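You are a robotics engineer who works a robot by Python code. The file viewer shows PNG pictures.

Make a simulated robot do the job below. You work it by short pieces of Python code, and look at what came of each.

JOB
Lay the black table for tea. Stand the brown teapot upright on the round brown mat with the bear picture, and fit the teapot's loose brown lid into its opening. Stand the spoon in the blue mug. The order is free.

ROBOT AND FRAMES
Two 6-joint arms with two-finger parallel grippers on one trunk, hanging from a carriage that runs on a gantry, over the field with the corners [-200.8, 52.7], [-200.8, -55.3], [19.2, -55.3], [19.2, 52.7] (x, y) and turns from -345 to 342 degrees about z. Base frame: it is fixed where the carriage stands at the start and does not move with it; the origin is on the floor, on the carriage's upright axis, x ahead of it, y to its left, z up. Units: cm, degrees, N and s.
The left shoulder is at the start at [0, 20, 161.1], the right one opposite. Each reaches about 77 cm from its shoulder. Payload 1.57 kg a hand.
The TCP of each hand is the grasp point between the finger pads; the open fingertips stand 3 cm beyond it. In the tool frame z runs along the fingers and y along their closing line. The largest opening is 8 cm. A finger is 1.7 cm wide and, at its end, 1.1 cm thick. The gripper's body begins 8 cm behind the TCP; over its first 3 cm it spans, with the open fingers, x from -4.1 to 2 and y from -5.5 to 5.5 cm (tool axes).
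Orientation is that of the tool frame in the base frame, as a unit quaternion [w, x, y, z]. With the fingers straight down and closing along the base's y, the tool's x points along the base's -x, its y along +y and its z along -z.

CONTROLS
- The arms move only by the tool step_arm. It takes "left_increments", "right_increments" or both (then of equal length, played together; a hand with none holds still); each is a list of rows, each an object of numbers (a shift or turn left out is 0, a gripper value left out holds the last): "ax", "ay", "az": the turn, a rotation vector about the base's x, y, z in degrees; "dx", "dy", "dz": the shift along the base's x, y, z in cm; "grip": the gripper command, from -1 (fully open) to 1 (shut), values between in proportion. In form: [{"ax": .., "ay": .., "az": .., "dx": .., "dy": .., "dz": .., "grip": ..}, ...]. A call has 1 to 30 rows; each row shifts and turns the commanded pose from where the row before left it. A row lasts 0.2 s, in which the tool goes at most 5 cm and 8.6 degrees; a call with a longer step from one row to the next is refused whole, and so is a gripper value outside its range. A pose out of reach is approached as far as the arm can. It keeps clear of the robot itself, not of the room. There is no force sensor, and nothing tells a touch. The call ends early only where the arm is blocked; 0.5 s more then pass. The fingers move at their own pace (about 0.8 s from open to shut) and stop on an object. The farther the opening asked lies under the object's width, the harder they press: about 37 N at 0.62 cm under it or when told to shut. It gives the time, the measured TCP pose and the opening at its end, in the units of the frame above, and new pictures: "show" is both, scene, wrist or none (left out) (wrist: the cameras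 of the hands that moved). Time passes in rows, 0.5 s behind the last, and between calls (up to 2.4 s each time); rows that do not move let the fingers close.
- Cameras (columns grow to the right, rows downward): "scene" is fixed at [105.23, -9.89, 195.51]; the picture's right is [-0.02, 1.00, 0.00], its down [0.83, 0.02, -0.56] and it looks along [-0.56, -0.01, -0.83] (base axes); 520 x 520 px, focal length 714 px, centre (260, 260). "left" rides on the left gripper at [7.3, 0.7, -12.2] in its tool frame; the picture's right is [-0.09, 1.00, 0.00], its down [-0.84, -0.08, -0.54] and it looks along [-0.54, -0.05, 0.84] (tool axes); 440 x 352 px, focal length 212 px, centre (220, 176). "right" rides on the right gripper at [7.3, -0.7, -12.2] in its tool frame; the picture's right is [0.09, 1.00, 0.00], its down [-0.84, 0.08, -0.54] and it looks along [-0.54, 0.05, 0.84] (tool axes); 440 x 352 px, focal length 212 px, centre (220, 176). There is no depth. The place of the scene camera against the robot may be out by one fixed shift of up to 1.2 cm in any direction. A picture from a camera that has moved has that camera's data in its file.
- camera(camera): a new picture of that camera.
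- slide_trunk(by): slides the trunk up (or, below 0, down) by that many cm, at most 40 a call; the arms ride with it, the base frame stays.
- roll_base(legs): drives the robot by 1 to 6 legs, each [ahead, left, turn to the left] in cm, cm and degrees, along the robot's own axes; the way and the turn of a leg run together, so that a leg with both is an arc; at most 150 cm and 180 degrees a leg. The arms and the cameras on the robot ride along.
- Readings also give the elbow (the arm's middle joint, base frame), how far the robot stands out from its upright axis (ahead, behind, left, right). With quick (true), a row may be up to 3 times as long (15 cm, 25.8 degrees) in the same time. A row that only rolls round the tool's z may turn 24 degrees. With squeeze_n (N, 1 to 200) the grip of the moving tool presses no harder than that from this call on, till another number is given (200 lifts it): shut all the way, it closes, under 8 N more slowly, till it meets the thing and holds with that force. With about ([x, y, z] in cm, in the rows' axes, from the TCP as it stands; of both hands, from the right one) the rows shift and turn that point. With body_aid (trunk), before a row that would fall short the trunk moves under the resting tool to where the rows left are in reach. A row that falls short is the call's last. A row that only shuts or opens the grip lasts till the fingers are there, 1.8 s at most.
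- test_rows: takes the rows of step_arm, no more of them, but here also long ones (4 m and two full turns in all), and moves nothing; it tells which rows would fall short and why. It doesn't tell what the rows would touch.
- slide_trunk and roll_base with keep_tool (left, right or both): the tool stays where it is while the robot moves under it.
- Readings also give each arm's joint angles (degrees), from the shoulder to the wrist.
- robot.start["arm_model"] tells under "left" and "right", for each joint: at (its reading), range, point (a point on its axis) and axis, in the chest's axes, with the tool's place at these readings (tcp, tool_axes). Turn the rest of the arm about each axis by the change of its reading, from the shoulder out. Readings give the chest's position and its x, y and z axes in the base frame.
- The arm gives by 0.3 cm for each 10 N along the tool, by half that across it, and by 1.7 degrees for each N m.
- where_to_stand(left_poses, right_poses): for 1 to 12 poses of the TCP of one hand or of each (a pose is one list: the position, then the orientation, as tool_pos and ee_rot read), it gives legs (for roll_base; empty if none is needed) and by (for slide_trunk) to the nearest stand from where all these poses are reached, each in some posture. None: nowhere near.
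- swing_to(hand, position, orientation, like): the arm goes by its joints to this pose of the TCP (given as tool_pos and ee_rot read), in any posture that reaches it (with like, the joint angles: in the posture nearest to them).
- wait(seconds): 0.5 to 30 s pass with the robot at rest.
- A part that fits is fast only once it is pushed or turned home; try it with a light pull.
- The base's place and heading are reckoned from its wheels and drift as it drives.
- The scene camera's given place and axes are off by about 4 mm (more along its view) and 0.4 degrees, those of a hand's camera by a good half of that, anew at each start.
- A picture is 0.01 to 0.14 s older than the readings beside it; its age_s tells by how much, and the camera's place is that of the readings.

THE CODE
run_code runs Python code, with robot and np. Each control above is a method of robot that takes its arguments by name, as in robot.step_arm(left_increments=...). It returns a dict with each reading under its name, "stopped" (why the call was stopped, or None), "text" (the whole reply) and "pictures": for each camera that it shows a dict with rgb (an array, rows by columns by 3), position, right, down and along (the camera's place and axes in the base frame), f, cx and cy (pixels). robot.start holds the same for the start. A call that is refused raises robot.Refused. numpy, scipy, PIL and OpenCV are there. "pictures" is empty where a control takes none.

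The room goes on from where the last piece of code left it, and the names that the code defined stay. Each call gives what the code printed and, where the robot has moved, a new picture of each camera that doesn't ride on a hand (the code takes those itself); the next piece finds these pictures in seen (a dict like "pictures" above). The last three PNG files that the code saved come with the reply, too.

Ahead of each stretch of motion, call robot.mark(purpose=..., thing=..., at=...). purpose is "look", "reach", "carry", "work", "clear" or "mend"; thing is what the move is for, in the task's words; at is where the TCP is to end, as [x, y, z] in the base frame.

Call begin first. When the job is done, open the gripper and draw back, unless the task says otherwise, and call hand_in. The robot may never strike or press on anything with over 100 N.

Request:
begin()

```text
The code runs in /workdir/runs/start0.
time_s: 0.0
left_tool_pos: [22.87, 20.04, 103.24]
left_ee_rot: [0.248, 0.0, 0.969, 0.0]
left_grip_width: 8.0
left_joint angles: [0.0, -25.0, 0.0, 100.3, 0.0, -46.6, 0.0]
left_elbow: [-9.74, 20.03, 132.49]
right_tool_pos: [41.16, -20.25, 103.37]
right_ee_rot: [0.0, 0.0, 1.0, 0.001]
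right_grip_width: 8.0
right_joint angles: [0.5, 44.9, 0.0, 10.1, 0.0, -55.0, -0.5]
right_elbow: [23.77, -20.27, 142.04]
trunk travel left (down, up): [-61.1, 2.5]
robot x, y, heading: [-0.05, -0.35, -0.0]
stands out: [45.2, 15.2, 26.3, 26.3]
chest position: [0.09, 0.03, 161.19]
chest axes: [[1.0, 0.0, 0.0], [0.0, 1.0, 0.0], [0.0, 0.0, 1.0]]
at 0 s; pictures: scene
```

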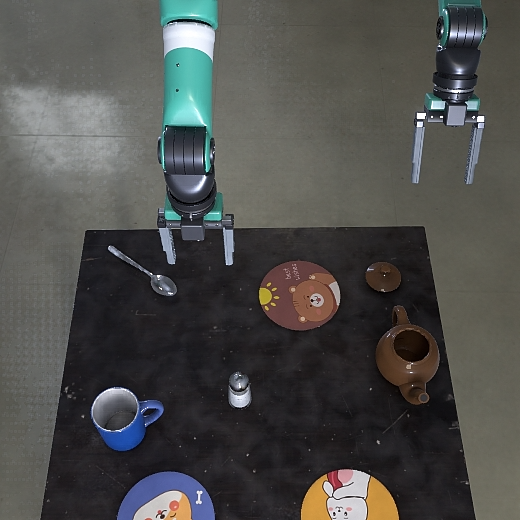

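```python
from PIL import Image
import json
print({k:v for k,v in robot.start.items() if k not in('pictures','text')})
P={}
for c in ['scene','left','right']:
    r=robot.camera(camera=c)
    p=r['pictures'][c]; P[c]=p
    print(c,{k:v for k,v in p.items() if k!='rgb'})
    Image.fromarray(p['rgb']).resize((p['rgb'].shape[1]*2,p['rgb'].shape[0]*2),Image.LANCZOS).save(f'{c}0.png')
```

```text
{'stopped': None, 'time_s': 0.0, 'left_tool_pos': [22.87, 20.04, 103.24], 'left_ee_rot': [0.248, 0.0, 0.969, 0.0], 'left_grip_width': 8.0, 'left_joint angles': [0.0, -25.0, 0.0, 100.3, 0.0, -46.6, 0.0], 'left_elbow': [-9.74, 20.03, 132.49], 'right_tool_pos': [41.16, -20.25, 103.37], 'right_ee_rot': [0.0, 0.0, 1.0, 0.001], 'right_grip_width': 8.0, 'right_joint angles': [0.5, 44.9, 0.0, 10.1, 0.0, -55.0, -0.5], 'right_elbow': [23.77, -20.27, 142.04], 'trunk travel left (down, up)': [-61.1, 2.5], 'robot x, y, heading': [-0.05, -0.35, -0.0], 'stands out': [45.2, 15.2, 26.3, 26.3], 'chest position': [0.09, 0.03, 161.19], 'chest axes': [[1.0, 0.0, 0.0], [0.0, 1.0, 0.0], [0.0, 0.0, 1.0]], 'arm_model': {'left': {'at': [-0.02, -24.99, 0.0, 100.29, 0.04, -46.59, -0.02], 'range': [[-107.0, 107.0], [-66.0, 124.0], [0.0, 0.0], [2.0, 147.0], [-164.0, 164.0], [-55.0, 115.0], [-172.0, 172.0]], 'point': [[0.0, 19.96, 9.52], [0.0, 19.96, 0.0], [-3.84, 19.96, -8.23], [-9.77, 19.96, -28.86], [-3.34, 19.96, -34.01], [12.12, 19.95, -38.06], [15.49, 19.95, -44.2]], 'axis': [[0.0, 0.0, 1.0], [-0.0003, -1.0, 0.0], [0.0, 0.0, 0.0], [-0.0003, -1.0, 0.0], [-0.9673, 0.0003, 0.2538], [-0.0001, -1.0, 0.0006], [-0.4804, 0.0006, 0.8771]], 'slides': [False, False, False, False, False, False, False], 'tcp': [22.93, 19.94, -57.8], 'tool_axes': [[-0.8771, 0.0002, -0.4804], [0.0004, 1.0, -0.0005], [0.4804, -0.0006, -0.8771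]]}, 'right': {'at': [0.46, 44.91, 0.0, 10.1, 0.0, -55.0, -0.47], 'range': [[-107.0, 107.0], [-66.0, 124.0], [0.0, 0.0], [2.0, 147.0], [-164.0, 164.0], [-55.0, 115.0], [-172.0, 172.0]], 'point': [[0.0, -19.96, 9.52], [0.0, -19.96, 0.0], [6.41, -20.01, -6.43], [23.75, -20.15, -19.09], [28.0, -20.18, -26.14], [41.09, -20.29, -35.31], [41.09, -20.29, -42.31]], 'axis': [[0.0, 0.0, -1.0], [-0.0081, -1.0, 0.0], [0.0, 0.0, 0.0], [-0.0081, -1.0, 0.0], [0.8192, -0.0066, -0.5734], [-0.0081, -1.0, 0.0], [0.0002, 0.0, -1.0]], 'slides': [False, False, False, False, False, False, False], 'tcp': [41.1, -20.29, -57.81], 'tool_axes': [[-1.0, -0.0001, -0.0002], [-0.0001, 1.0, 0.0], [0.0002, 0.0, -1.0]]}}}
scene {'position': array([105.23,  -9.89, 195.51]), 'right': array([-0.0201,  0.9998,  0.    ]), 'down': array([ 0.8284,  0.0167, -0.56  ]), 'along': array([-0.5598, -0.0113, -0.8285]), 'f': 714.3, 'cx': 260.0, 'cy': 260.0, 'age_s': 0.092}
left {'position': array([ 10.94,  20.67, 110.5 ]), 'right': array([0.0811, 0.9958, 0.0419]), 'down': array([ 0.4734, -0.0754,  0.8776]), 'along': array([ 0.8771, -0.0513, -0.4776]), 'f': 212.1, 'cx': 220.0, 'cy': 176.0, 'age_s': 0.089}
right {'position': array([ 33.76, -20.96, 115.45]), 'right': array([-0.091 ,  0.9958,  0.0014]), 'down': array([0.8361, 0.0756, 0.5432]), 'along': array([ 0.5409,  0.0506, -0.8396]), 'f': 212.1, 'cx': 220.0, 'cy': 176.0, 'age_s': 0.093}
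at 0 s; pictures: scene0.png, left0.png, right0.png
```

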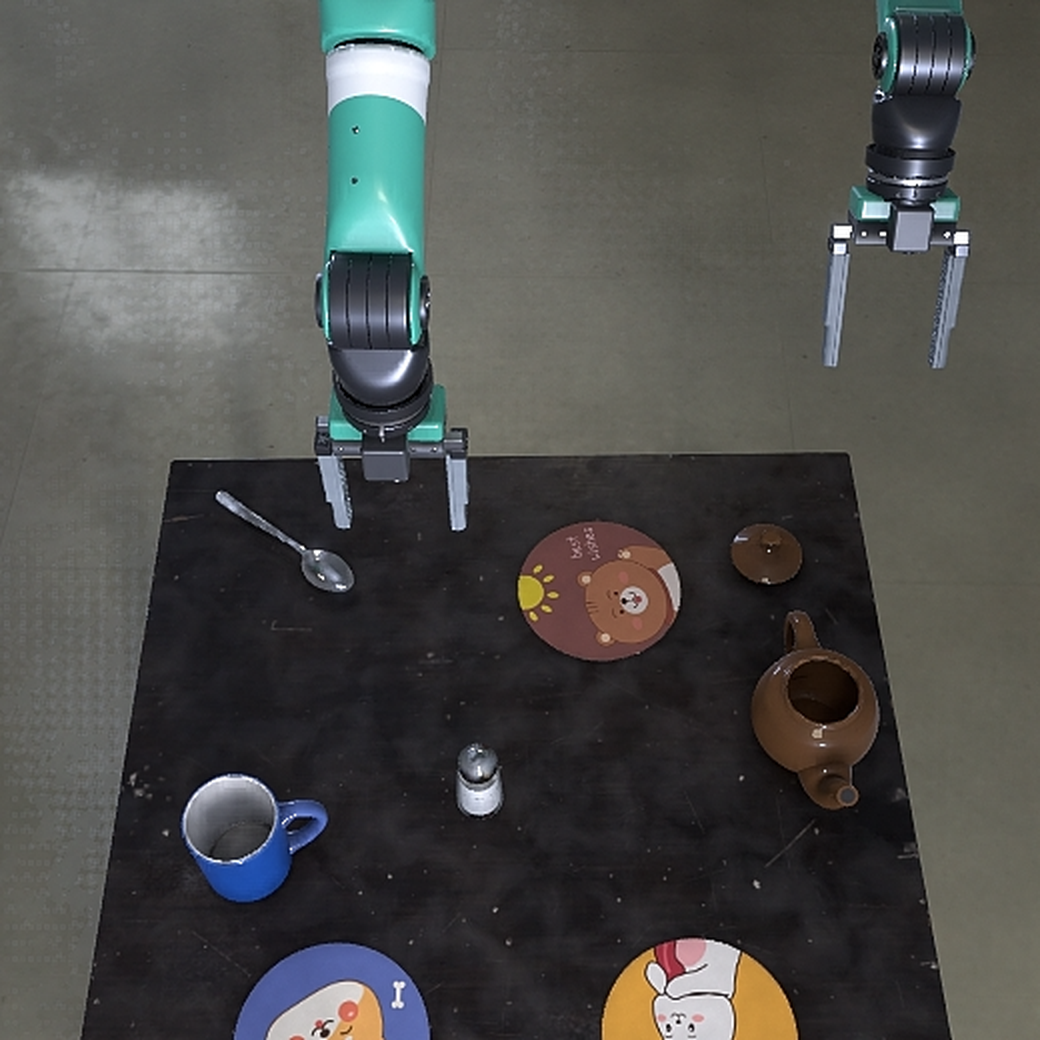

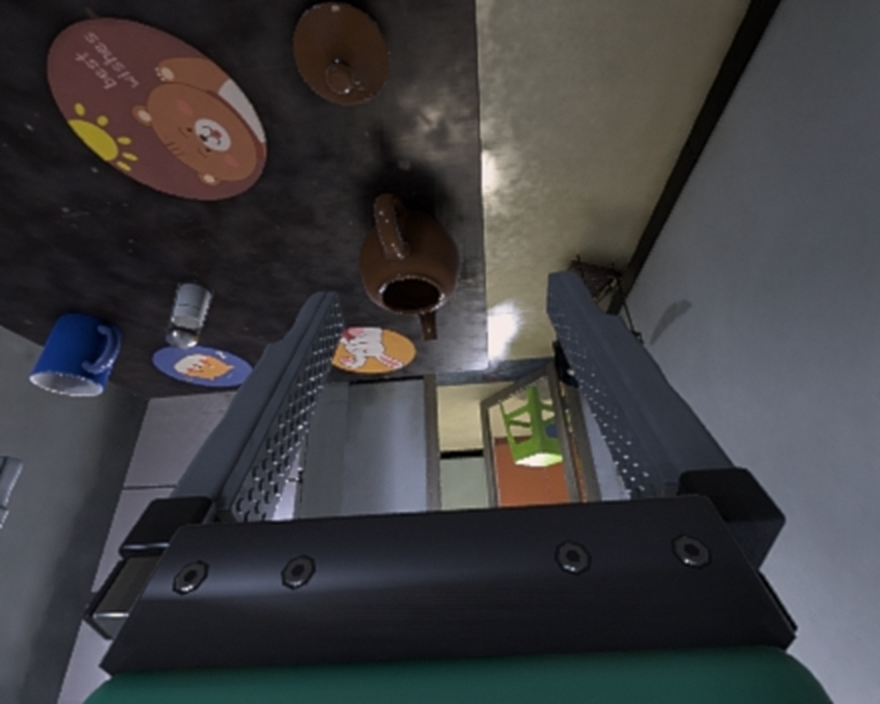

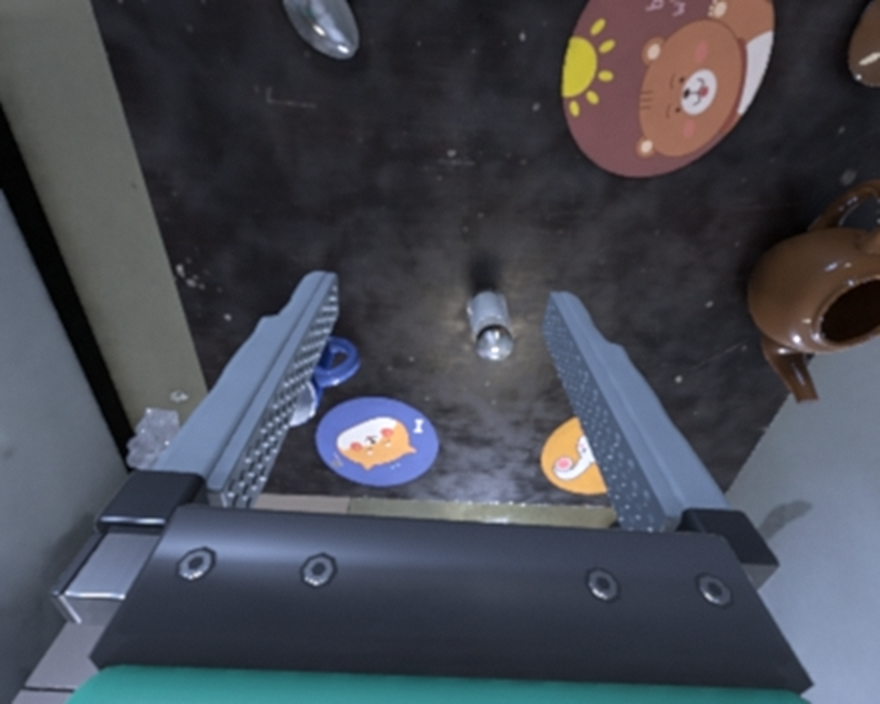

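```python
from PIL import ImageDraw
def ray(p,u,v):
    d=np.array(p['along'])+np.array(p['right'])*(u-p['cx'])/p['f']+np.array(p['down'])*(v-p['cy'])/p['f']
    return np.array(p['position'],float),d/np.linalg.norm(d)
def onz(p,u,v,z):
    o,d=ray(p,u,v); return o+d*(z-o[2])/d[2]
def proj(p,X):
    X=np.array(X,float)-p['position']; z=X@p['along']
    return np.stack([p['cx']+p['f']*(X@p['right'])/z,p['cy']+p['f']*(X@p['down'])/z],-1)
def tri(obs):
    A=np.zeros((3,3));b=np.zeros(3);R=[]
    for p,u,v in obs:
        o,d=ray(p,u,v);M=np.eye(3)-np.outer(d,d);A+=M;b+=M@o;R.append((o,M))
    X=np.linalg.solve(A,b)
    return X.round(2),[round(float(np.linalg.norm(M@(X-o))),2) for o,M in R]
def crop(p,x0,y0,x1,y1,s,name=None,pts=None,gamma=1.0,step=10):
    a=p['rgb'][y0:y1,x0:x1].astype(float)
    a=(255*(a/255)**gamma).astype(np.uint8)
    im=Image.fromarray(a).resize(((x1-x0)*s,(y1-y0)*s),Image.BICUBIC)
    d=ImageDraw.Draw(im)
    for x in range((x0+step-1)//step*step,x1,step):
        d.line([((x-x0)*s,0),((x-x0)*s,8)],fill=(0,255,0)); d.text(((x-x0)*s+2,8),str(x),fill=(0,255,0))
    for y in range((y0+step-1)//step*step,y1,step):
        d.line([(0,(y-y0)*s),(8,(y-y0)*s)],fill=(0,255,0)); d.text((10,(y-y0)*s-4),str(y),fill=(0,255,0))
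    if pts is not None:
        for q in np.array(pts).reshape(-1,2):
            x,y=(q[0]-x0)*s,(q[1]-y0)*s
            d.ellipse([x-1.3,y-1.3,x+1.3,y+1.3],fill=(0,255,255))
    if name: im.save(name)
    return im
crop(P['scene'],250,240,460,420,5,'a.png',gamma=0.7)
crop(P['left'],10,0,250,200,5,'b.png',gamma=0.6)
crop(P['right'],260,0,440,220,5,'c.png',gamma=0.7)
```

```text
at 0 s; pictures: a.png, b.png, c.png
```

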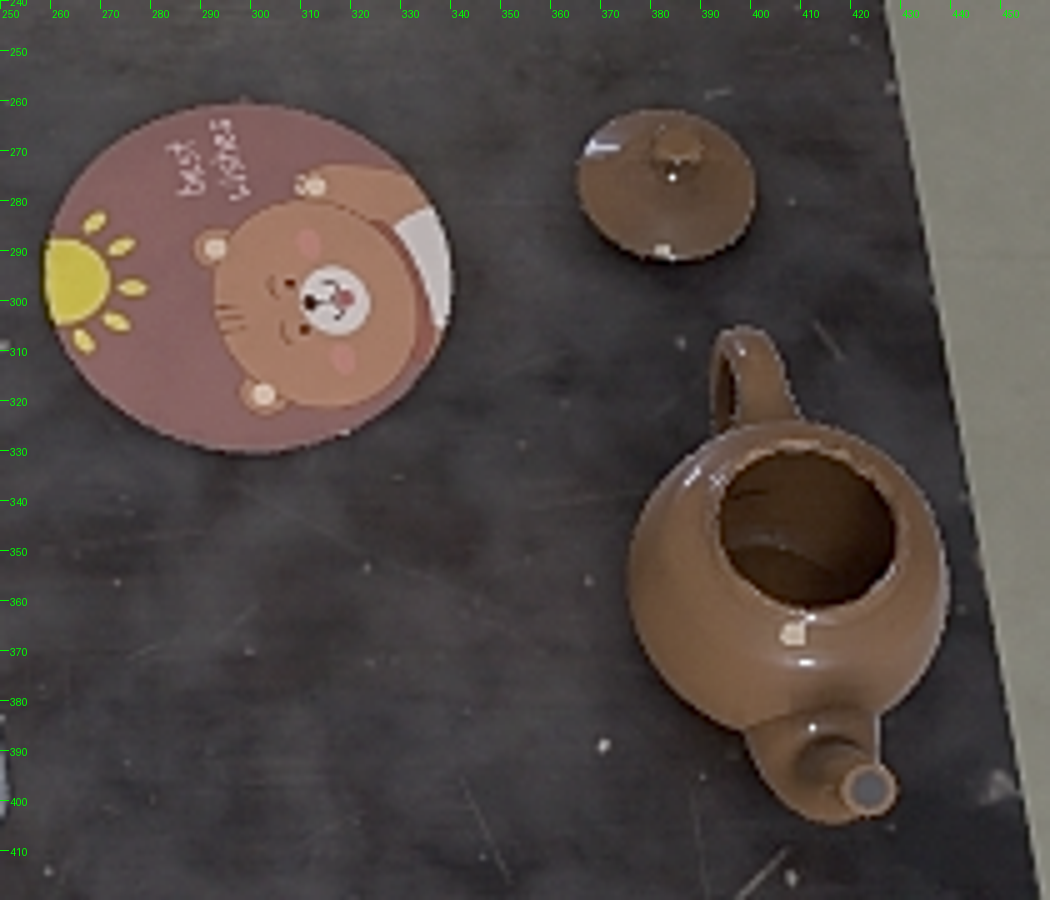

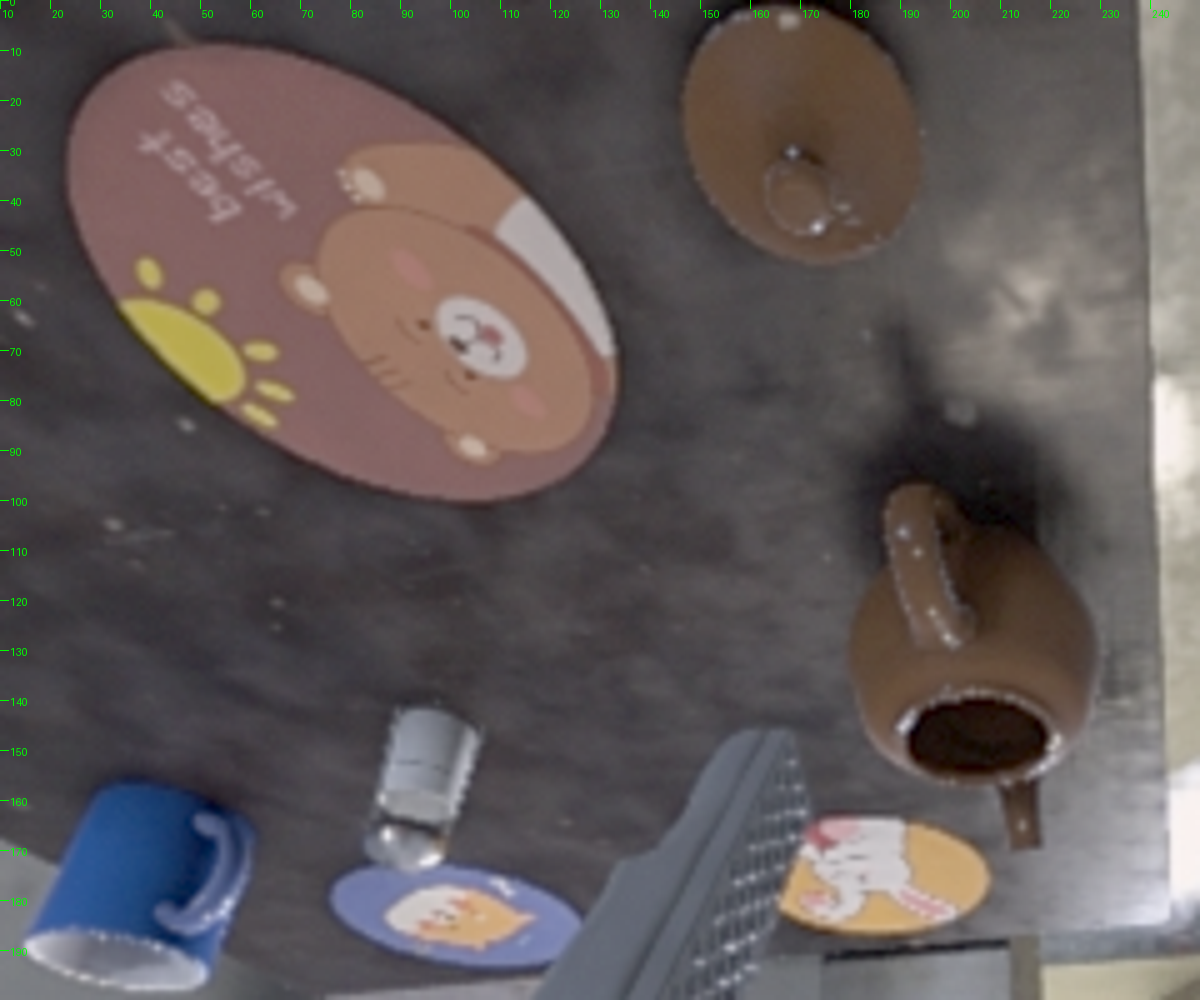

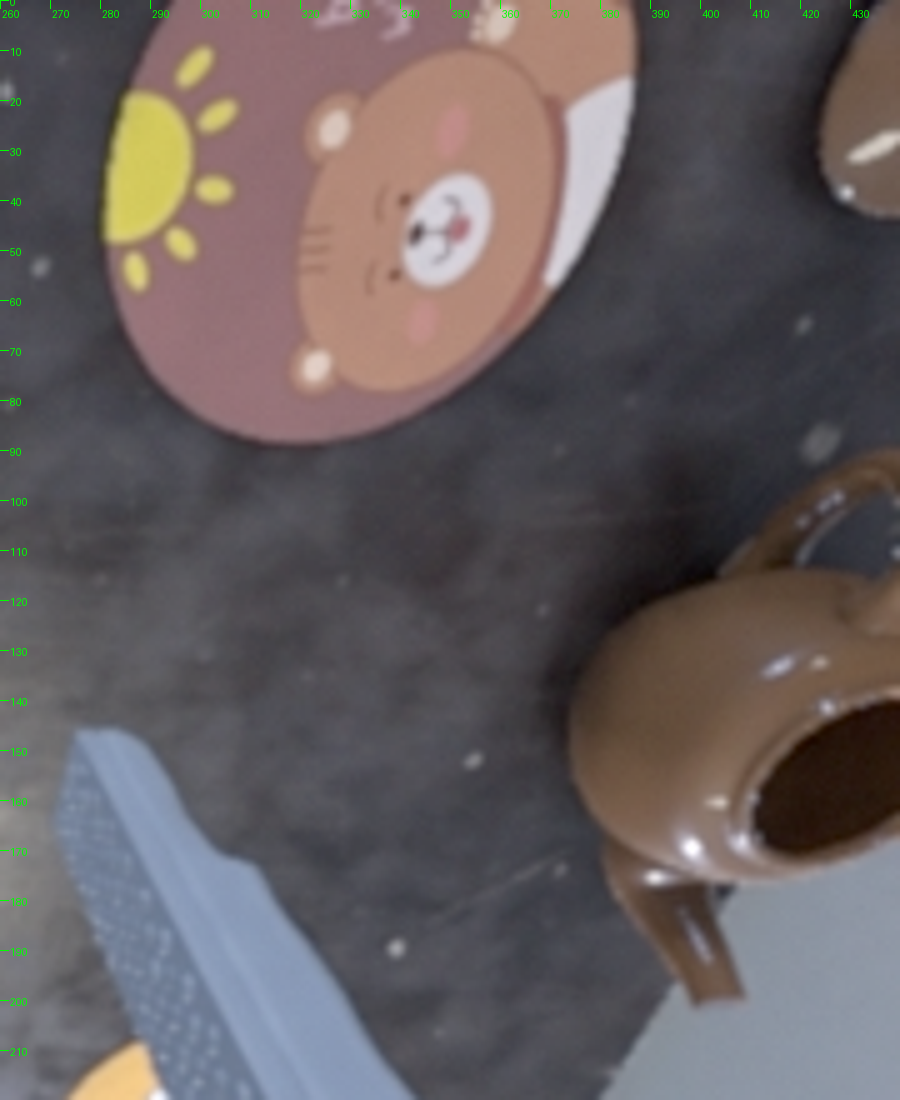

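```python
S,L,R=P['scene'],P['left'],P['right']
F={'nose':[(S,312.2,300.4),(L,101.6,68.8),(R,343.2,46.6)],
'ear1':[(S,293,289.6),(L,72.2,57.8),(R,326.8,25.8)],
'ear2':[(S,302.8,318.8),(L,104.6,89.4),(R,323.4,73.4)],
'spout':[(S,423.8,398),(L,215.2,169.6),(R,403.8,200.2)],
'open':[(S,411.6,345.4),(L,205.6,147.4)],
'knob':[(S,385.6,269),(L,170,39.6)],
'speck':[(S,370.8,389),(R,339.4,189.6)],
}
for k,o in F.items():
    print(k,tri(o), tri(o[1:]) if len(o)==3 else '')
crop(S,90,230,200,310,9,'a.png',gamma=0.7)
crop(S,80,370,180,460,9,'b.png',gamma=0.7)
crop(S,140,80,500,280,3,'c.png',gamma=0.8,step=20)
```

```text
nose (array([33.12, -0.89, 74.97]), [0.22, 0.18, 0.15]) (array([33.09, -0.75, 75.01]), [0.11, 0.11])
ear1 (array([30.7 , -4.6 , 74.97]), [0.26, 0.2, 0.19]) (array([30.66, -4.43, 75.03]), [0.12, 0.12])
ear2 (array([37.28, -2.74, 74.99]), [0.26, 0.19, 0.18]) (array([37.23, -2.58, 75.05]), [0.11, 0.11])
spout (array([56.77, 16.77, 83.55]), [0.24, 0.11, 0.18]) (array([56.63, 16.86, 83.66]), [0.04, 0.04])
open (array([47.15, 15.63, 83.62]), [0.17, 0.17]) 
knob (array([27.79, 13.31, 78.41]), [0.12, 0.12]) 
speck (array([55.87,  6.47, 82.14]), [1.76, 1.76])
at 0 s; pictures: a.png, b.png, c.png
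```

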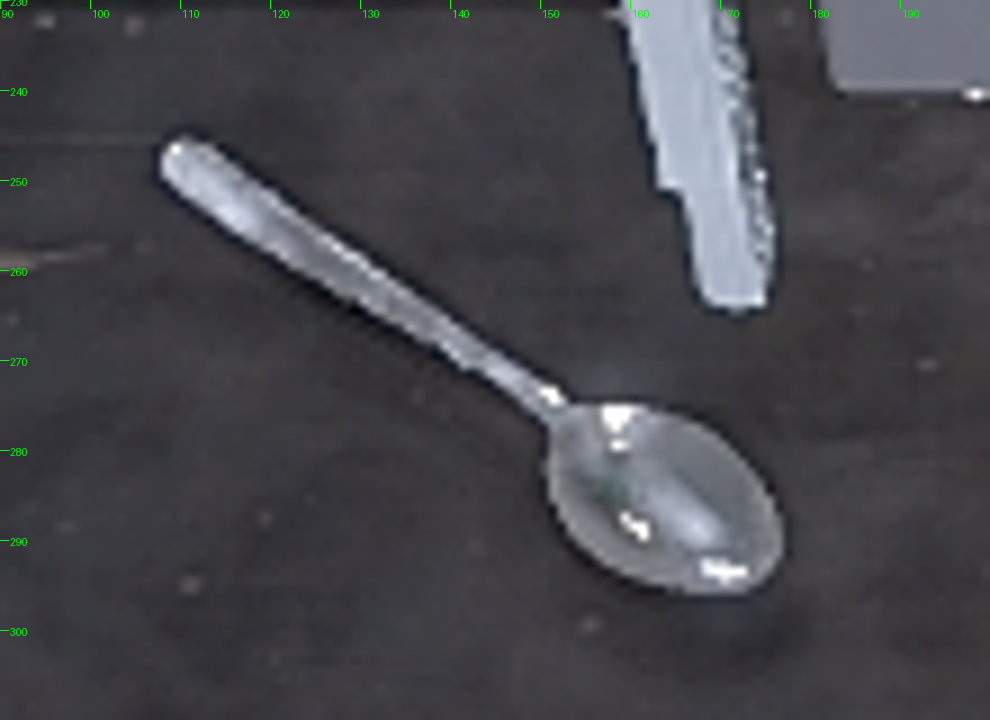

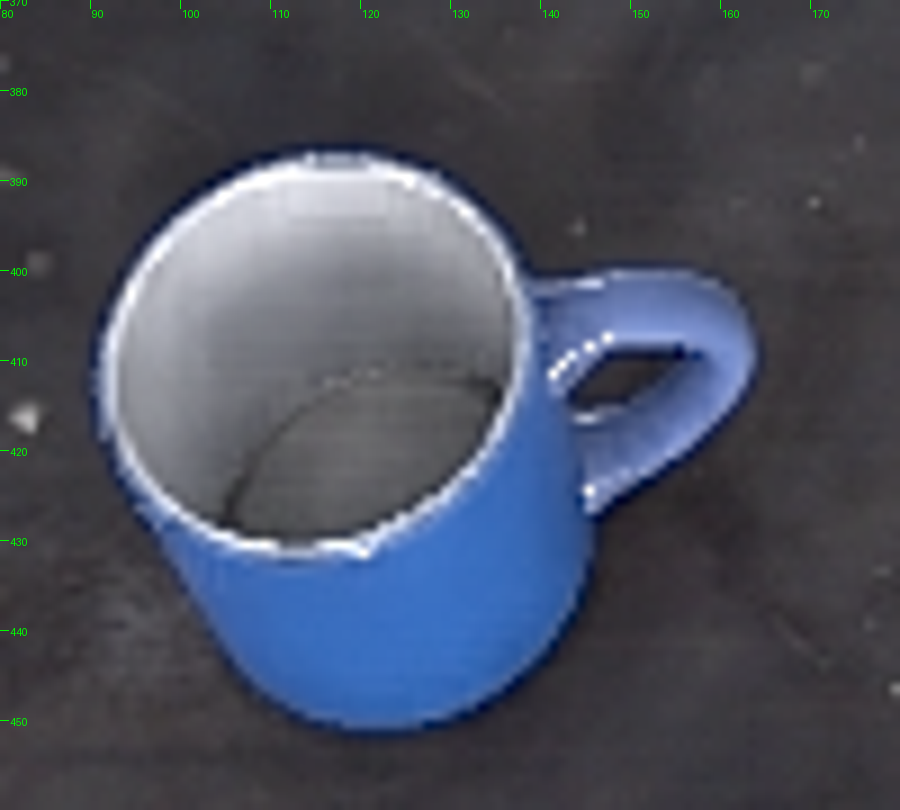

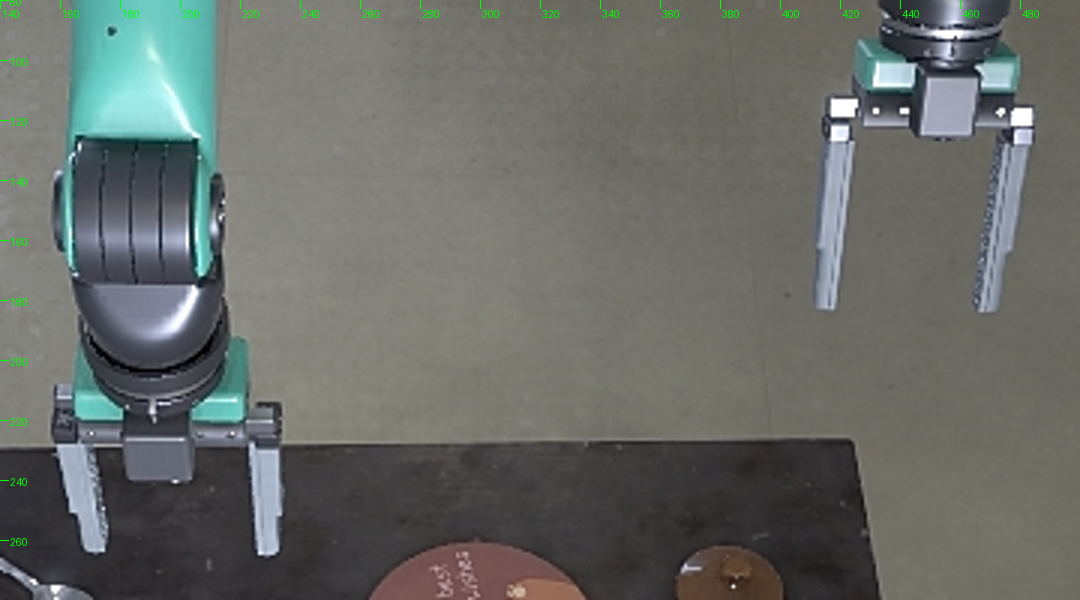

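```python
from scipy.optimize import least_squares
def fitc(sets,c0,fixz=None):
    def res(q):
        out=[]
        z=q[2] if fixz is None else fixz
        for p,pts in sets:
            for u,v in pts:
                X=onz(p,u,v,z); out.append(np.hypot(X[0]-q[0],X[1]-q[1])-q[3])
        if fixz is not None: out.append(q[2]-fixz)
        return out
    s=least_squares(res,c0); return s.x.round(2),np.round(np.std(s.fun),3)
def cv(pts,x0,y0,s): return [(x0+a/s,y0+b/s) for a,b in pts]
matS=cv([(42,275),(240,102),(454,280),(255,453),(100,155),(400,160),(100,397),(390,402)],250,240,5)
matL=cv([(67,165),(205,42),(618,370),(470,501),(215,400),(480,150),(100,275),(350,478)],10,0,5)
print('mat',fitc([(S,matS),(L,matL)],[31,-3,75,8]))
lidS=cv([(577,180),(662,108),(756,190),(672,262),(600,130),(735,140),(605,238),(735,237)],250,240,5)
lidL=cv([(683,105),(780,3),(921,160),(822,264),(720,208),(880,55),(900,228),(710,35)],10,0,5)
print('lid',fitc([(S,lidS),(L,lidL)],[28,13,76,3.5]))
opS=cv([(719,520),(800,449),(897,530),(815,606),(745,468),(868,472),(745,580),(872,586)],250,240,5)
opL=cv([(907,742),(980,698),(1049,733),(975,774),(930,710),(1030,708),(930,766),(1028,761)],10,0,5)
opR=cv([(749,820),(800,862),(880,700),(790,742),(870,848)],260,0,5)
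print('open',fitc([(S,opS),(L,opL),(R,opR)],[47,15,83,3]))
mugS=cv([(95,385),(330,147),(535,330),(295,560),(170,210),(480,205),(150,505),(465,485)],80,370,9)
mugL=cv([(22,945),(85,929),(209,975),(150,990),(75,978),(165,942)],10,0,5)
print('mug',fitc([(S,mugS),(L,mugL)],[57,-35,84,4]))
print('mugbase',fitc([(S,cv([(380,732),(480,707),(560,635),(595,540),(280,700)],80,370,9))],[57,-35,75,4],fixz=75))
for n,(a,b) in {'end':(168,152),'mid':(370,290),'neck':(555,412),'tip':(768,572)}.items():
    print(n,onz(S,90+a/9,230+b/9,75.3).round(2),onz(S,90+a/9,230+b/9,76.3).round(2))
print('handle top',tri([(S,250+742/5,240+340/5),(L,10+932/5,600/5)]))
for uv in [(85.5,230.5),(424,226.5),(42,520),(475,520)]: print(onz(S,*uv,74.8).round(1))
print('salt',onz(S,240,399,75).round(1), tri([(S,239,380),(L,91,169),(R,247,172)]))
crop(R,120,0,200,50,10,'a.png',gamma=0.7)
crop(L,160,85,250,180,10,'b.png',gamma=0.5)
crop(S,360,295,450,410,9,'c.png',gamma=0.6)
```

```text
mat (array([31.84, -3.37, 74.85,  8.06]), np.float64(0.179))
lid (array([27.83, 13.24, 75.63,  3.55]), np.float64(0.115))
open (array([47.17, 15.66, 83.73,  3.  ]), np.float64(0.209))
mug (array([ 60.28, -34.49,  84.15,   4.11]), np.float64(0.308))
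mugbase (array([ 60.35, -34.51,  75.  ,   3.73]), np.float64(0.011))
end [ 21.38 -42.72  75.3 ] [ 22.08 -42.44  76.3 ]
mid [ 25.08 -37.64  75.3 ] [ 25.74 -37.41  76.3 ]
neck [ 28.25 -33.13  75.3 ] [ 28.89 -32.94  76.3 ]
tip [ 32.31 -28.03  75.3 ] [ 32.92 -27.88  76.3 ]
handle top (array([39.37, 14.58, 83.  ]), [0.64, 0.64])
[ 16.9 -48.3  74.8]
[14.5 22.8 74.8]
[ 75.7 -46.2  74.8]
[74.3 24.7 74.8]
salt [ 54.1 -14.5  75. ] (array([ 53.82, -14.21,  82.36]), [0.34, 0.26, 0.12])
at 0 s; pictures: a.png, b.png, c.png
```

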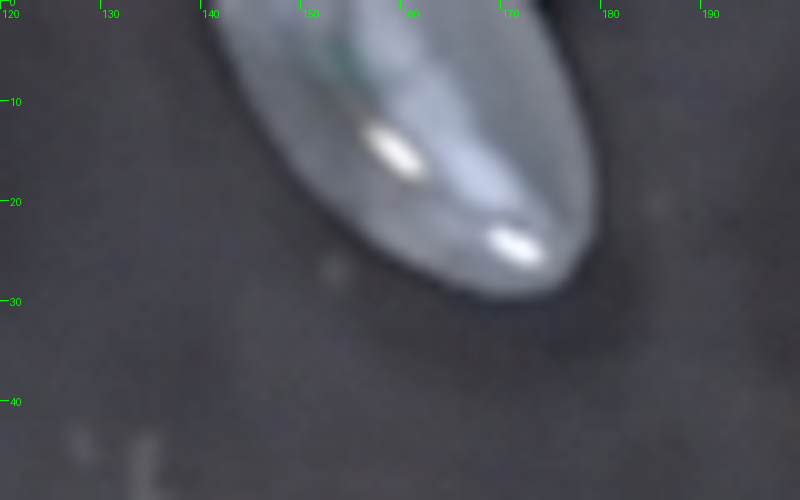

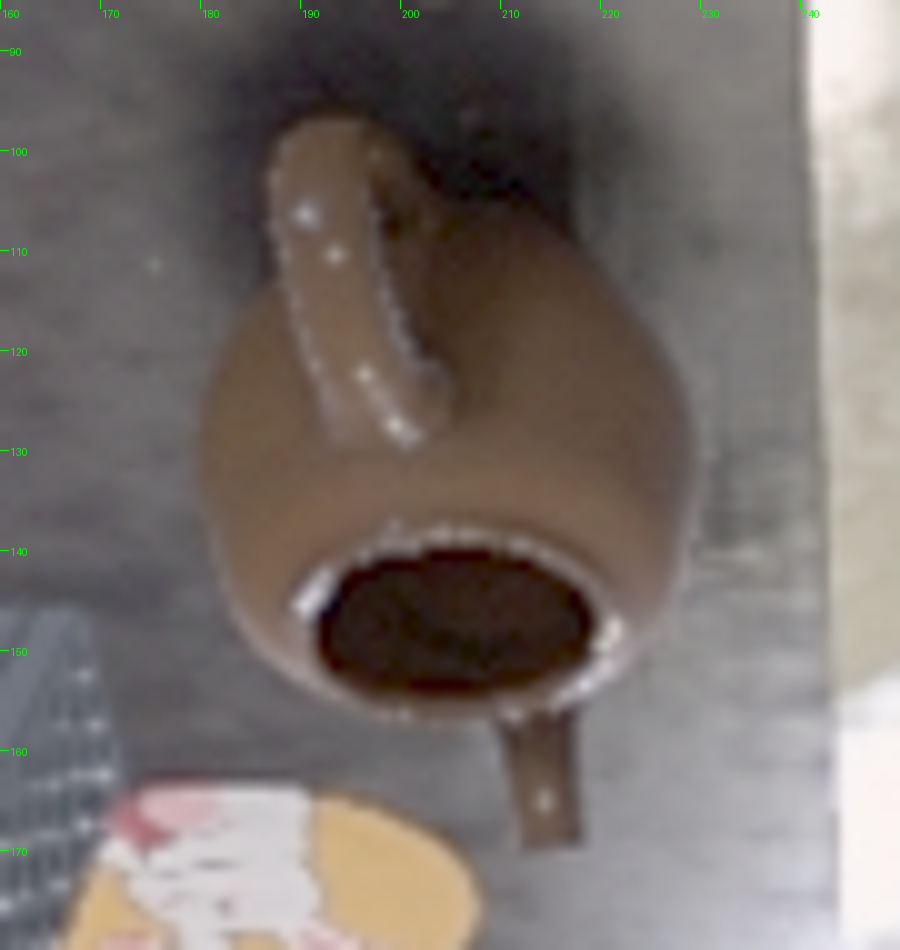

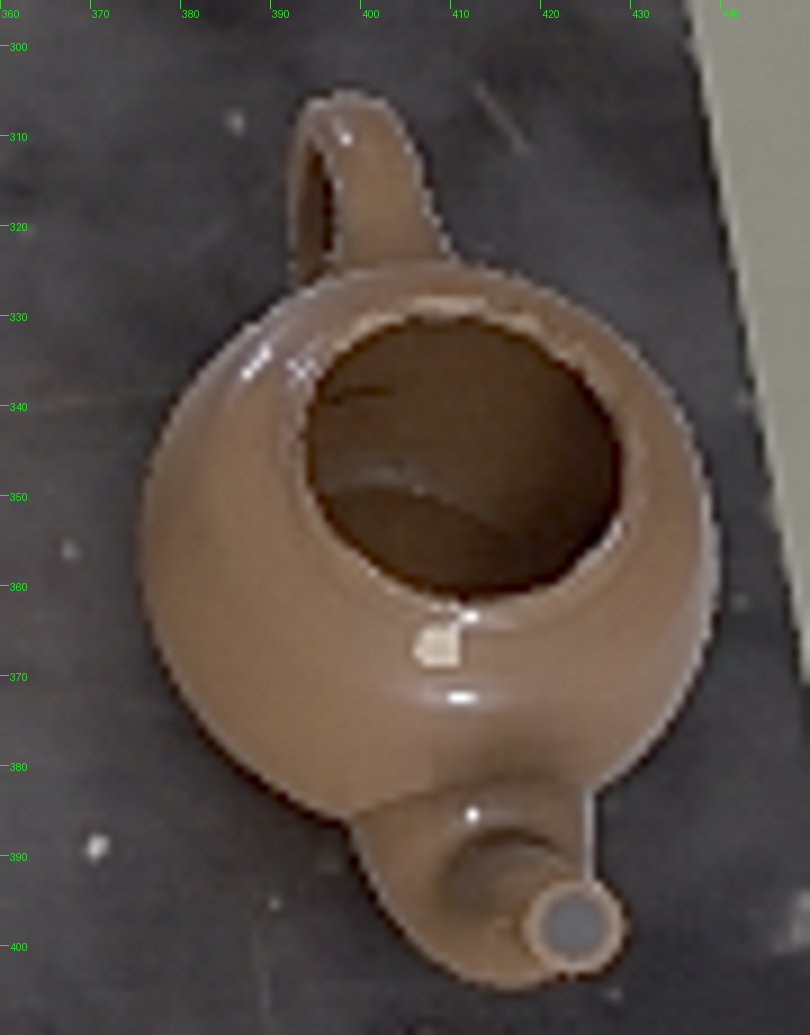

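```python
from scipy.spatial.transform import Rotation as Rot
AM=robot.start['arm_model']
def fk(side,q,chest):
    m=AM[side]; Rm=np.eye(3); t=np.zeros(3); pts=[]
    for i in range(7):
        a=np.array(m['axis'][i],float); p=np.array(m['point'][i],float)
        pts.append(Rm@p+t+chest)
        if np.linalg.norm(a)<.1: continue
        Ri=Rot.from_rotvec(a/np.linalg.norm(a)*np.radians(q[i]-m['at'][i])).as_matrix()
        t=t+Rm@(p-Ri@p); Rm=Rm@Ri
    return Rm@np.array(m['tcp'])+t+chest, Rm@np.array(m['tool_axes']).T, np.array(pts)
IDX=[0,1,3,4,5,6]
def ik(side,pos,Rt,chest,q0):
    rg=np.array(AM[side]['range'])[IDX]
    def full(x):
        q=np.zeros(7);q[IDX]=x;return q
    def res(x):
        p,Rm,_=fk(side,full(x),chest)
        return np.r_[p-pos,Rot.from_matrix(Rm@Rt.T).as_rotvec()*30]
    s=least_squares(res,np.clip(np.array(q0,float)[IDX],rg[:,0]+.01,rg[:,1]-.01),bounds=(rg[:,0],rg[:,1]),max_nfev=60)
    return full(s.x),np.linalg.norm(s.fun),np.min(np.r_[s.x-rg[:,0],rg[:,1]-s.x])
def ori(az,tilt,roll=0):
    # tool leaning by tilt from straight down, pointing toward azimuth az; roll about the tool z
    return (Rot.from_euler('z',az,degrees=True)*Rot.from_euler('y',180-tilt,degrees=True)*Rot.from_euler('z',roll,degrees=True)).as_matrix()
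def q2R(q): return Rot.from_quat([q[1],q[2],q[3],q[0]]).as_matrix()
def R2q(Rm):
    q=Rot.from_matrix(Rm).as_quat(); return [float(q[3]),float(q[0]),float(q[1]),float(q[2])]
print(ori(0,28.7).round(2)); print(fk('left',robot.start['left_joint angles'],np.array(robot.start['chest position']))[:2])
C=np.array([47.17,15.66,0]); az=np.radians(6.8); u=np.array([np.cos(az),np.sin(az),0]); n=np.array([-u[1],u[0],0])
def onpl(p,uu,vv,off=0):
    o,d=ray(p,uu,vv); X=o+d*((C+off*n-o)@n)/(d@n); return np.array([(X-C)@u,X[2]]).round(2)
for a,b in [(725,573),(770,520),(820,475),(870,451),(898,450)]: print('outer',onpl(R,260+a/5,b/5))
for a,b in [(795,565),(820,530),(860,500),(890,490),(898,520),(895,560)]: print('inner',onpl(R,260+a/5,b/5))
for a,b in [(850,600),(890,570),(880,630)]: print('root',onpl(R,260+a/5,b/5,-.5))
print('spout',onpl(R,403.8,200.2))
for a,b in [(345,92),(385,190),(400,255)]: print('S',onz(S,360+a/9,295+b/9,81.5).round(2),onz(S,360+a/9,295+b/9,82.5).round(2))
for a,b in [(320,118),(330,250),(370,370),(385,430)]: print('L',[onz(L,160+a/10,85+b/10,z).round(2) for z in (79,80,81,82,83)])
crop(R,380,70,440,150,12,'a.png',gamma=0.6)
```

```text
[[-0.88  0.    0.48]
 [ 0.    1.    0.  ]
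 [-0.48  0.   -0.88]]
(array([ 23.01152195,  19.98941131, 103.38981519]), array([[-8.77183886e-01, -7.80514086e-05,  4.80247035e-01],
       [ 2.45405209e-05,  1.00000020e+00,  7.48533947e-05],
       [-4.80246853e-01,  7.59185353e-06, -8.77183966e-01]]))
outer [-4.62 75.42]
outer [-6.8  76.31]
outer [-8.6  77.44]
outer [-9.64 78.82]
outer [-9.85 79.74]
inner [-5.71 78.12]
inner [-7.   78.42]
inner [-8.21 79.31]
inner [-8.71 80.15]
inner [-7.96 80.9 ]
inner [-6.86 81.47]
root [-5.48 81.19]
root [-6.7  81.97]
root [-4.98 82.65]
spout [ 9.47 83.67]
S [37.76 14.31 81.5 ] [38.36 14.1  82.5 ]
S [40.06 14.92 81.5 ] [40.63 14.7  82.5 ]
S [41.56 15.08 81.5 ] [42.12 14.86 82.5 ]
L [array([37.73, 14.66, 79.  ]), array([36.88, 14.85, 80.  ]), array([36.03, 15.05, 81.  ]), array([35.18, 15.24, 82.  ]), array([34.33, 15.43, 83.  ])]
L [array([40.92, 14.23, 79.  ]), array([39.97, 14.43, 80.  ]), array([39.01, 14.64, 81.  ]), array([38.06, 14.84, 82.  ]), array([37.11, 15.05, 83.  ])]
L [array([44.32, 14.42, 79.  ]), array([43.26, 14.61, 80.  ]), array([42.2 , 14.81, 81.  ]), array([41.14, 15.01, 82.  ]), array([40.08, 15.21, 83.  ])]
L [array([46.2 , 14.41, 79.  ]), array([45.08, 14.61, 80.  ]), array([43.96, 14.81, 81.  ]), array([42.84, 15.01, 82.  ]), array([41.73, 15.21, 83.  ])]
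at 0 s; pictures: a.png
```

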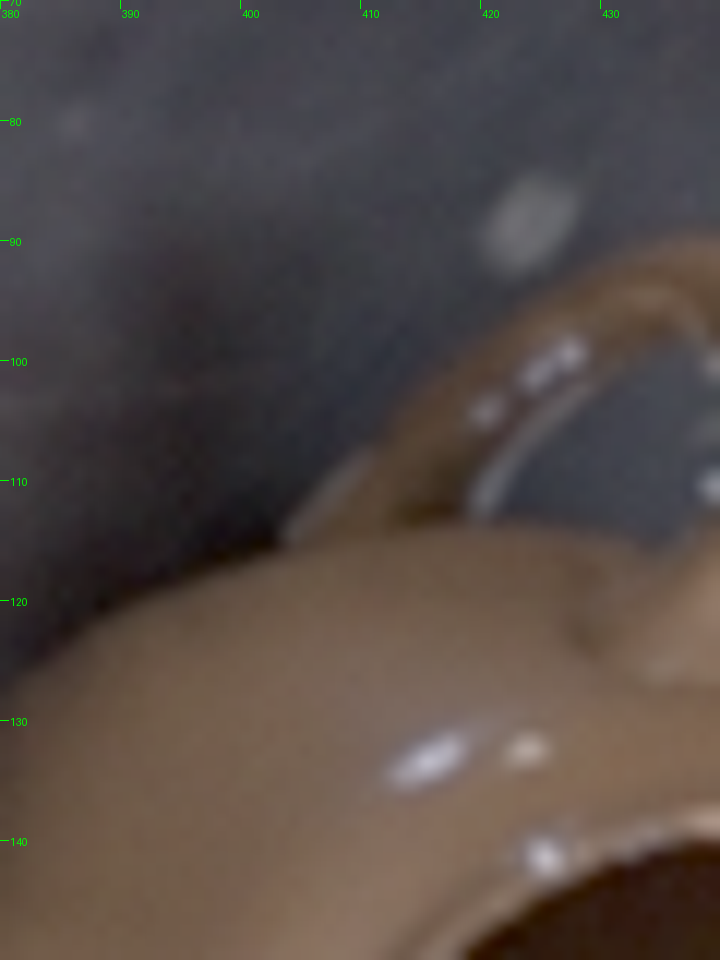

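```python
def U(az): return np.array([np.cos(np.radians(az)),np.sin(np.radians(az)),0])
Z=np.array([0,0,1.])
MAT=np.array([31.84,-3.37,0]); MUG=np.array([60.3,-34.5,0])
def best(side,pos,Rt,chest,seeds):
    out=[ik(side,pos,Rt,chest,s) for s in seeds]
    out.sort(key=lambda o:(o[1]>0.05,o[1] if o[1]>0.05 else -o[2])); return out[0]
qL=robot.start['left_joint angles']
for h in (141,138,135,132):
  ch=np.array([0.09,0.03,h]); print('chest',h)
  for t in (25,30,35):
    poses={'T1':(C-8.1*U(6.8)+79.6*Z,ori(6.8,t)),'T1up':(C-8.1*U(6.8)+85*Z,ori(6.8,t)),'T2':(MAT-8.1*U(-30)+80*Z,ori(-30,t)),'T2up':(MAT-8.1*U(-30)+88*Z,ori(-30,t)),
      'L1':(np.array([27.3,13.3,79.6]),ori(-14,t)),'L2':(MAT+88*Z,ori(-36,t)),'L2up':(MAT+93*Z,ori(-36,t))}
    s=''
    for k,(p,Rt) in poses.items():
        q,e,m=ik('left',p,Rt,ch,qL); s+=f' {k}: e{e:.1f} j4={q[3]:.0f} j6={q[5]:.0f};'
    print(' tilt',t,s)
  for t in (25,30,40):
    q,e,m=best('right',np.array([22.6,-41.2,77.5]),ori(53.4,t),ch,[[40,10,0,50,s,-30,-s] for s in (-60,60,120,-120)])
    print(' spoon',t,q.round(0),round(e,2))
  for a in (100,120,140,160):
    q,e,m=best('right',MUG+90*Z-3*U(a),ori(a,-45),ch,[[10,30,0,50,s,-30,r] for s in (-60,0,60) for r in (-120,120)])
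    print(' mug',a,q.round(0),round(e,2))
```

```text
chest 141
 tilt 25  T1: e0.0 j4=55 j6=-44; T1up: e1.4 j4=72 j6=-55; T2: e0.0 j4=78 j6=-48; T2up: e3.6 j4=97 j6=-55; L1: e0.0 j4=83 j6=-46; L2: e3.2 j4=79 j6=-55; L2up: e6.6 j4=89 j6=-55;
 tilt 30  T1: e0.0 j4=56 j6=-39; T1up: e0.0 j4=77 j6=-54; T2: e0.0 j4=78 j6=-41; T2up: e1.6 j4=100 j6=-55; L1: e0.0 j4=82 j6=-39; L2: e1.3 j4=85 j6=-55; L2up: e4.7 j4=93 j6=-55;
 tilt 35  T1: e0.0 j4=56 j6=-33; T1up: e0.0 j4=78 j6=-48; T2: e0.0 j4=77 j6=-34; T2up: e0.0 j4=102 j6=-53; L1: e0.0 j4=81 j6=-30; L2: e0.0 j4=88 j6=-53; L2up: e2.6 j4=97 j6=-55;
 spoon 25 [  60.   31.    0.   14. -153.   59.   50.] 0.3
 spoon 30 [  62.   31.    0.   14. -150.   62.   46.] 1.29
 spoon 40 [  66.   31.    0.   14. -144.   68.   40.] 3.5
 mug 100 [  4.  51.   0.  14. 132.  53.  98.] 11.61
 mug 120 [  6.  50.   0.  14. 130.  40.  84.] 9.07
 mug 140 [  8.  48.   0.  14. 135.  27.  64.] 7.12
 mug 160 [  12.   48.    0.   14.  -17.  -17. -159.] 6.11
chest 138
 tilt 25  T1: e0.0 j4=67 j6=-53; T1up: e3.6 j4=78 j6=-55; T2: e0.3 j4=88 j6=-55; T2up: e5.4 j4=103 j6=-55; L1: e0.0 j4=93 j6=-54; L2: e5.3 j4=85 j6=-55; L2up: e8.6 j4=94 j6=-55;
 tilt 30  T1: e0.0 j4=69 j6=-48; T1up: e1.9 j4=83 j6=-55; T2: e0.0 j4=88 j6=-49; T2up: e3.4 j4=106 j6=-55; L1: e0.0 j4=92 j6=-46; L2: e3.3 j4=90 j6=-55; L2up: e6.6 j4=98 j6=-55;
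 tilt 35  T1: e0.0 j4=69 j6=-42; T1up: e0.1 j4=87 j6=-55; T2: e0.0 j4=87 j6=-41; T2up: e1.4 j4=108 j6=-55; L1: e0.0 j4=91 j6=-38; L2: e1.4 j4=94 j6=-55; L2up: e4.5 j4=102 j6=-55;
 spoon 25 [  60.   20.    0.   46. -157.   77.   59.] 0.0
 spoon 30 [  62.   25.    0.   35. -152.   75.   53.] 0.0
 spoon 40 [  67.   33.    0.   14. -145.   72.   42.] 1.55
 mug 100 [  4.  54.   0.  14. 132.  56.  96.] 10.25
 mug 120 [  5.  52.   0.  14. 131.  43.  82.] 7.59
 mug 140 [  8.  51.   0.  14. 138.  30.  62.] 5.5
 mug 160 [  12.   50.    0.   14.  -15.  -19. -160.] 4.42
chest 135
 tilt 25  T1: e1.8 j4=73 j6=-55; T1up: e5.7 j4=83 j6=-55; T2: e2.3 j4=93 j6=-55; T2up: e7.2 j4=109 j6=-55; L1: e1.6 j4=99 j6=-55; L2: e7.3 j4=90 j6=-55; L2up: e10.5 j4=99 j6=-55;
 tilt 30  T1: e0.2 j4=79 j6=-55; T1up: e3.9 j4=88 j6=-55; T2: e0.3 j4=97 j6=-55; T2up: e5.1 j4=111 j6=-55; L1: e0.0 j4=101 j6=-53; L2: e5.3 j4=95 j6=-55; L2up: e8.4 j4=103 j6=-55;
 tilt 35  T1: e0.0 j4=80 j6=-49; T1up: e2.0 j4=92 j6=-55; T2: e0.0 j4=97 j6=-49; T2up: e3.1 j4=113 j6=-55; L1: e0.0 j4=100 j6=-45; L2: e3.3 j4=99 j6=-55; L2up: e6.3 j4=106 j6=-55;
 spoon 25 [  60.   16.    0.   60. -157.   87.   63.] 0.0
 spoon 30 [  62.   19.    0.   54. -153.   87.   59.] 0.0
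 spoon 40 [  67.   29.    0.   28. -146.   82.   47.] 0.0
 mug 100 [  3.  56.   0.  14. 133.  58.  95.] 9.0
 mug 120 [  5.  55.   0.  14. 133.  46.  80.] 6.21
 mug 140 [  8.  53.   0.  14. 140.  32.  59.] 4.0
 mug 160 [  12.   53.    0.   14.  -14.  -22. -161.] 2.84
chest 132
 tilt 25  T1: e4.0 j4=79 j6=-55; T1up: e7.7 j4=89 j6=-55; T2: e4.2 j4=99 j6=-55; T2up: e8.9 j4=114 j6=-55; L1: e3.4 j4=105 j6=-55; L2: e9.2 j4=96 j6=-55; L2up: e12.3 j4=105 j6=-55;
 tilt 30  T1: e2.3 j4=84 j6=-55; T1up: e5.8 j4=93 j6=-55; T2: e2.2 j4=102 j6=-55; T2up: e6.8 j4=116 j6=-55; L1: e1.3 j4=107 j6=-55; L2: e7.2 j4=100 j6=-55; L2up: e10.2 j4=108 j6=-55;
 tilt 35  T1: e0.5 j4=88 j6=-55; T1up: e3.9 j4=97 j6=-55; T2: e0.2 j4=105 j6=-55; T2up: e4.8 j4=118 j6=-55; L1: e0.0 j4=109 j6=-52; L2: e5.1 j4=103 j6=-55; L2up: e8.1 j4=111 j6=-55;
 spoon 25 [  60.   14.    0.   71. -157.   95.   67.] 0.0
 spoon 30 [  62.   16.    0.   66. -153.   95.   63.] 0.0
 spoon 40 [  67.   22.    0.   50. -146.   94.   55.] 0.0
 mug 100 [  3.  59.   0.  14. 133.  61.  93.] 7.86
 mug 120 [  5.  57.   0.  14. 134.  48.  78.] 4.96
 mug 140 [  8.  56.   0.  14. 141.  35.  57.] 2.63
 mug 160 [  12.   56.    0.   14.  -13.  -25. -163.] 1.39
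at 0 s; pictures: none, as the robot has not moved
```

```python
for h in (143,144.5,146):
  ch=np.array([0.09,0.03,h]); print('chest',h)
  for t in (28,32,36):
    poses={'T1':(C-8.1*U(6.8)+79.6*Z,ori(6.8,t)),'T2':(MAT-8.1*U(-30)+80*Z,ori(-30,t)),'T2up':(MAT-8.1*U(-30)+88*Z,ori(-30,t)),
      'L1':(np.array([26.8,13.4,79.6]),ori(-14,t)),'L2':(MAT-U(-36)+88.3*Z,ori(-36,t)),'L2up':(MAT-U(-36)+93*Z,ori(-36,t))}
    s=''
    for k,(p,Rt) in poses.items():
        q,e,m=ik('left',p,Rt,ch,qL); s+=f' {k}: e{e:.1f} j4={q[3]:.0f} j6={q[5]:.0f};'
    print(' tilt',t,s)
SP=np.array([22.4,-41.3,77.3])
for bx in (5,9,13):
  for by in (-10,-18,-26,-34):
    ch=np.array([bx,by,144.5])
    q,e,m=ik('right',SP,ori(53.4,30),ch,[20,-10,0,60,40,-30,-30])
    q1,e1,m1=ik('right',SP+8*Z,ori(53.4,30),ch,q)
    sh=ch+[0,-20,0]; am=np.degrees(np.arctan2(*(MUG-sh)[[1,0]]))
    a=am+150
    q2,e2,m2=ik('right',MUG+90*Z-3*U(a),ori(a,-45),ch,[0,30,0,40,-40,-30,-120])
    q3,e3,m3=ik('right',MUG+101*Z-3*U(a),ori(a,-48),ch,q2)
    print(bx,by,'pick',q[IDX].round(0),round(e,1),q1[5].round(0),round(e1,1),'| mug',round(a),q2[IDX].round(0),round(e2,1),q3[IDX].round(0),round(e3,1))
```

```text
chest 143
 tilt 28  T1: e0.0 j4=44 j6=-33; T2: e0.0 j4=70 j6=-39; T2up: e1.1 j4=95 j6=-55; L1: e0.0 j4=76 j6=-36; L2: e1.0 j4=82 j6=-55; L2up: e4.2 j4=90 j6=-55;
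 tilt 32  T1: e0.0 j4=44 j6=-29; T2: e0.0 j4=70 j6=-33; T2up: e0.0 j4=97 j6=-53; L1: e0.0 j4=75 j6=-30; L2: e0.0 j4=85 j6=-53; L2up: e2.6 j4=94 j6=-55;
 tilt 36  T1: e0.0 j4=43 j6=-24; T2: e0.0 j4=68 j6=-27; T2up: e0.0 j4=96 j6=-47; L1: e0.0 j4=73 j6=-23; L2: e0.0 j4=85 j6=-47; L2up: e1.0 j4=97 j6=-55;
chest 144.5
 tilt 28  T1: e0.0 j4=30 j6=-25; T2: e0.0 j4=64 j6=-34; T2up: e0.2 j4=93 j6=-55; L1: e0.0 j4=70 j6=-32; L2: e0.0 j4=80 j6=-55; L2up: e3.2 j4=88 j6=-55;
 tilt 32  T1: e0.0 j4=30 j6=-21; T2: e0.0 j4=63 j6=-28; T2up: e0.0 j4=93 j6=-50; L1: e0.0 j4=68 j6=-26; L2: e0.0 j4=80 j6=-49; L2up: e1.6 j4=91 j6=-55;
 tilt 36  T1: e0.0 j4=28 j6=-17; T2: e0.0 j4=61 j6=-22; T2up: e0.0 j4=92 j6=-44; L1: e0.0 j4=66 j6=-19; L2: e0.0 j4=81 j6=-43; L2up: e0.0 j4=94 j6=-55;
chest 146
 tilt 28  T1: e0.8 j4=14 j6=-16; T2: e0.0 j4=56 j6=-29; T2up: e0.0 j4=88 j6=-52; L1: e0.0 j4=63 j6=-28; L2: e0.0 j4=75 j6=-51; L2up: e2.2 j4=85 j6=-55;
 tilt 32  T1: e0.8 j4=14 j6=-13; T2: e0.0 j4=55 j6=-23; T2up: e0.0 j4=88 j6=-46; L1: e0.0 j4=61 j6=-21; L2: e0.0 j4=75 j6=-45; L2up: e0.6 j4=89 j6=-55;
 tilt 36  T1: e0.9 j4=14 j6=-13; T2: e0.0 j4=53 j6=-18; T2up: e0.0 j4=87 j6=-40; L1: e0.0 j4=59 j6=-14; L2: e0.0 j4=75 j6=-39; L2up: e0.0 j4=90 j6=-51;
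5 -10 pick [  63.   19.   15.   34.  -55. -141.] 1.1 -55.0 7.2 | mug 145 [  -2.   43.   14.  -55.  -28. -101.] 4.6 [  -4.   38.   43.  -39.  -48. -123.] 0.0
5 -18 pick [  46.   -3.   49.   36.  -55. -123.] 2.1 -55.0 7.1 | mug 154 [ -11.   43.   14.  -55.  -28. -101.] 4.6 [ -13.   38.   44.  -39.  -48. -123.] 0.0
5 -26 pick [  22.  -15.   65.   39.  -50. -102.] 0.0 -55.0 2.5 | mug 162 [ -19.   43.   14.  -54.  -28. -102.] 5.4 [ -20.   42.   35.  -41.  -45. -120.] 0.0
5 -34 pick [-19. -15.  65.  35. -30. -63.] 0.0 -48.0 0.0 | mug 169 [ -26.   44.   14.  -52.  -28. -105.] 6.9 [ -28.   53.   14.  -50.  -36. -109.] 0.9
9 -10 pick [  72.   24.    2.   32.  -50. -152.] 1.4 -55.0 8.0 | mug 145 [ -4.  40.  14. -59. -30. -95.] 1.9 [  -5.   27.   63.  -35.  -55. -129.] 0.3
9 -18 pick [  55.   -6.   47.   34.  -55. -132.] 3.3 -55.0 7.8 | mug 154 [-12.  40.  14. -59. -30. -95.] 1.8 [ -14.   27.   64.  -35.  -55. -129.] 0.3
9 -26 pick [  33.  -20.   68.   39.  -53. -112.] 0.0 -55.0 2.5 | mug 163 [-21.  41.  14. -58. -29. -97.] 2.6 [ -22.   29.   60.  -36.  -54. -128.] 0.0
9 -34 pick [-28. -21.  69.  32. -24. -52.] 0.0 -41.0 0.0 | mug 171 [ -28.   42.   14.  -55.  -29. -100.] 4.2 [ -30.   36.   48.  -38.  -50. -125.] 0.0
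13 -10 pick [  83.   23.    2.   26.  -52. -158.] 1.7 -55.0 8.7 | mug 145 [  -5.   29.   35.  -50.  -37. -106.] 0.0 [  -4.   18.   75.  -35.  -55. -130.] 1.8
13 -18 pick [  79.    6.   21.   28.  -55. -155.] 4.3 -55.0 10.7 | mug 154 [ -14.   28.   35.  -49.  -37. -106.] 0.0 [ -14.   17.   75.  -35.  -55. -130.] 1.8
13 -26 pick [  45.  -25.   70.   36.  -55. -122.] 1.1 -55.0 2.9 | mug 164 [-23.  37.  18. -59. -32. -94.] 0.0 [ -23.   20.   72.  -35.  -55. -130.] 1.4
13 -34 pick [-53. -25.  71.   0. -15.  -0.] 0.0 -34.0 0.0 | mug 172 [-31.  40.  14. -60. -30. -95.] 1.6 [ -32.   26.   64.  -35.  -55. -129.] 0.5
at 0 s; pictures: none, as the robot has not moved
```

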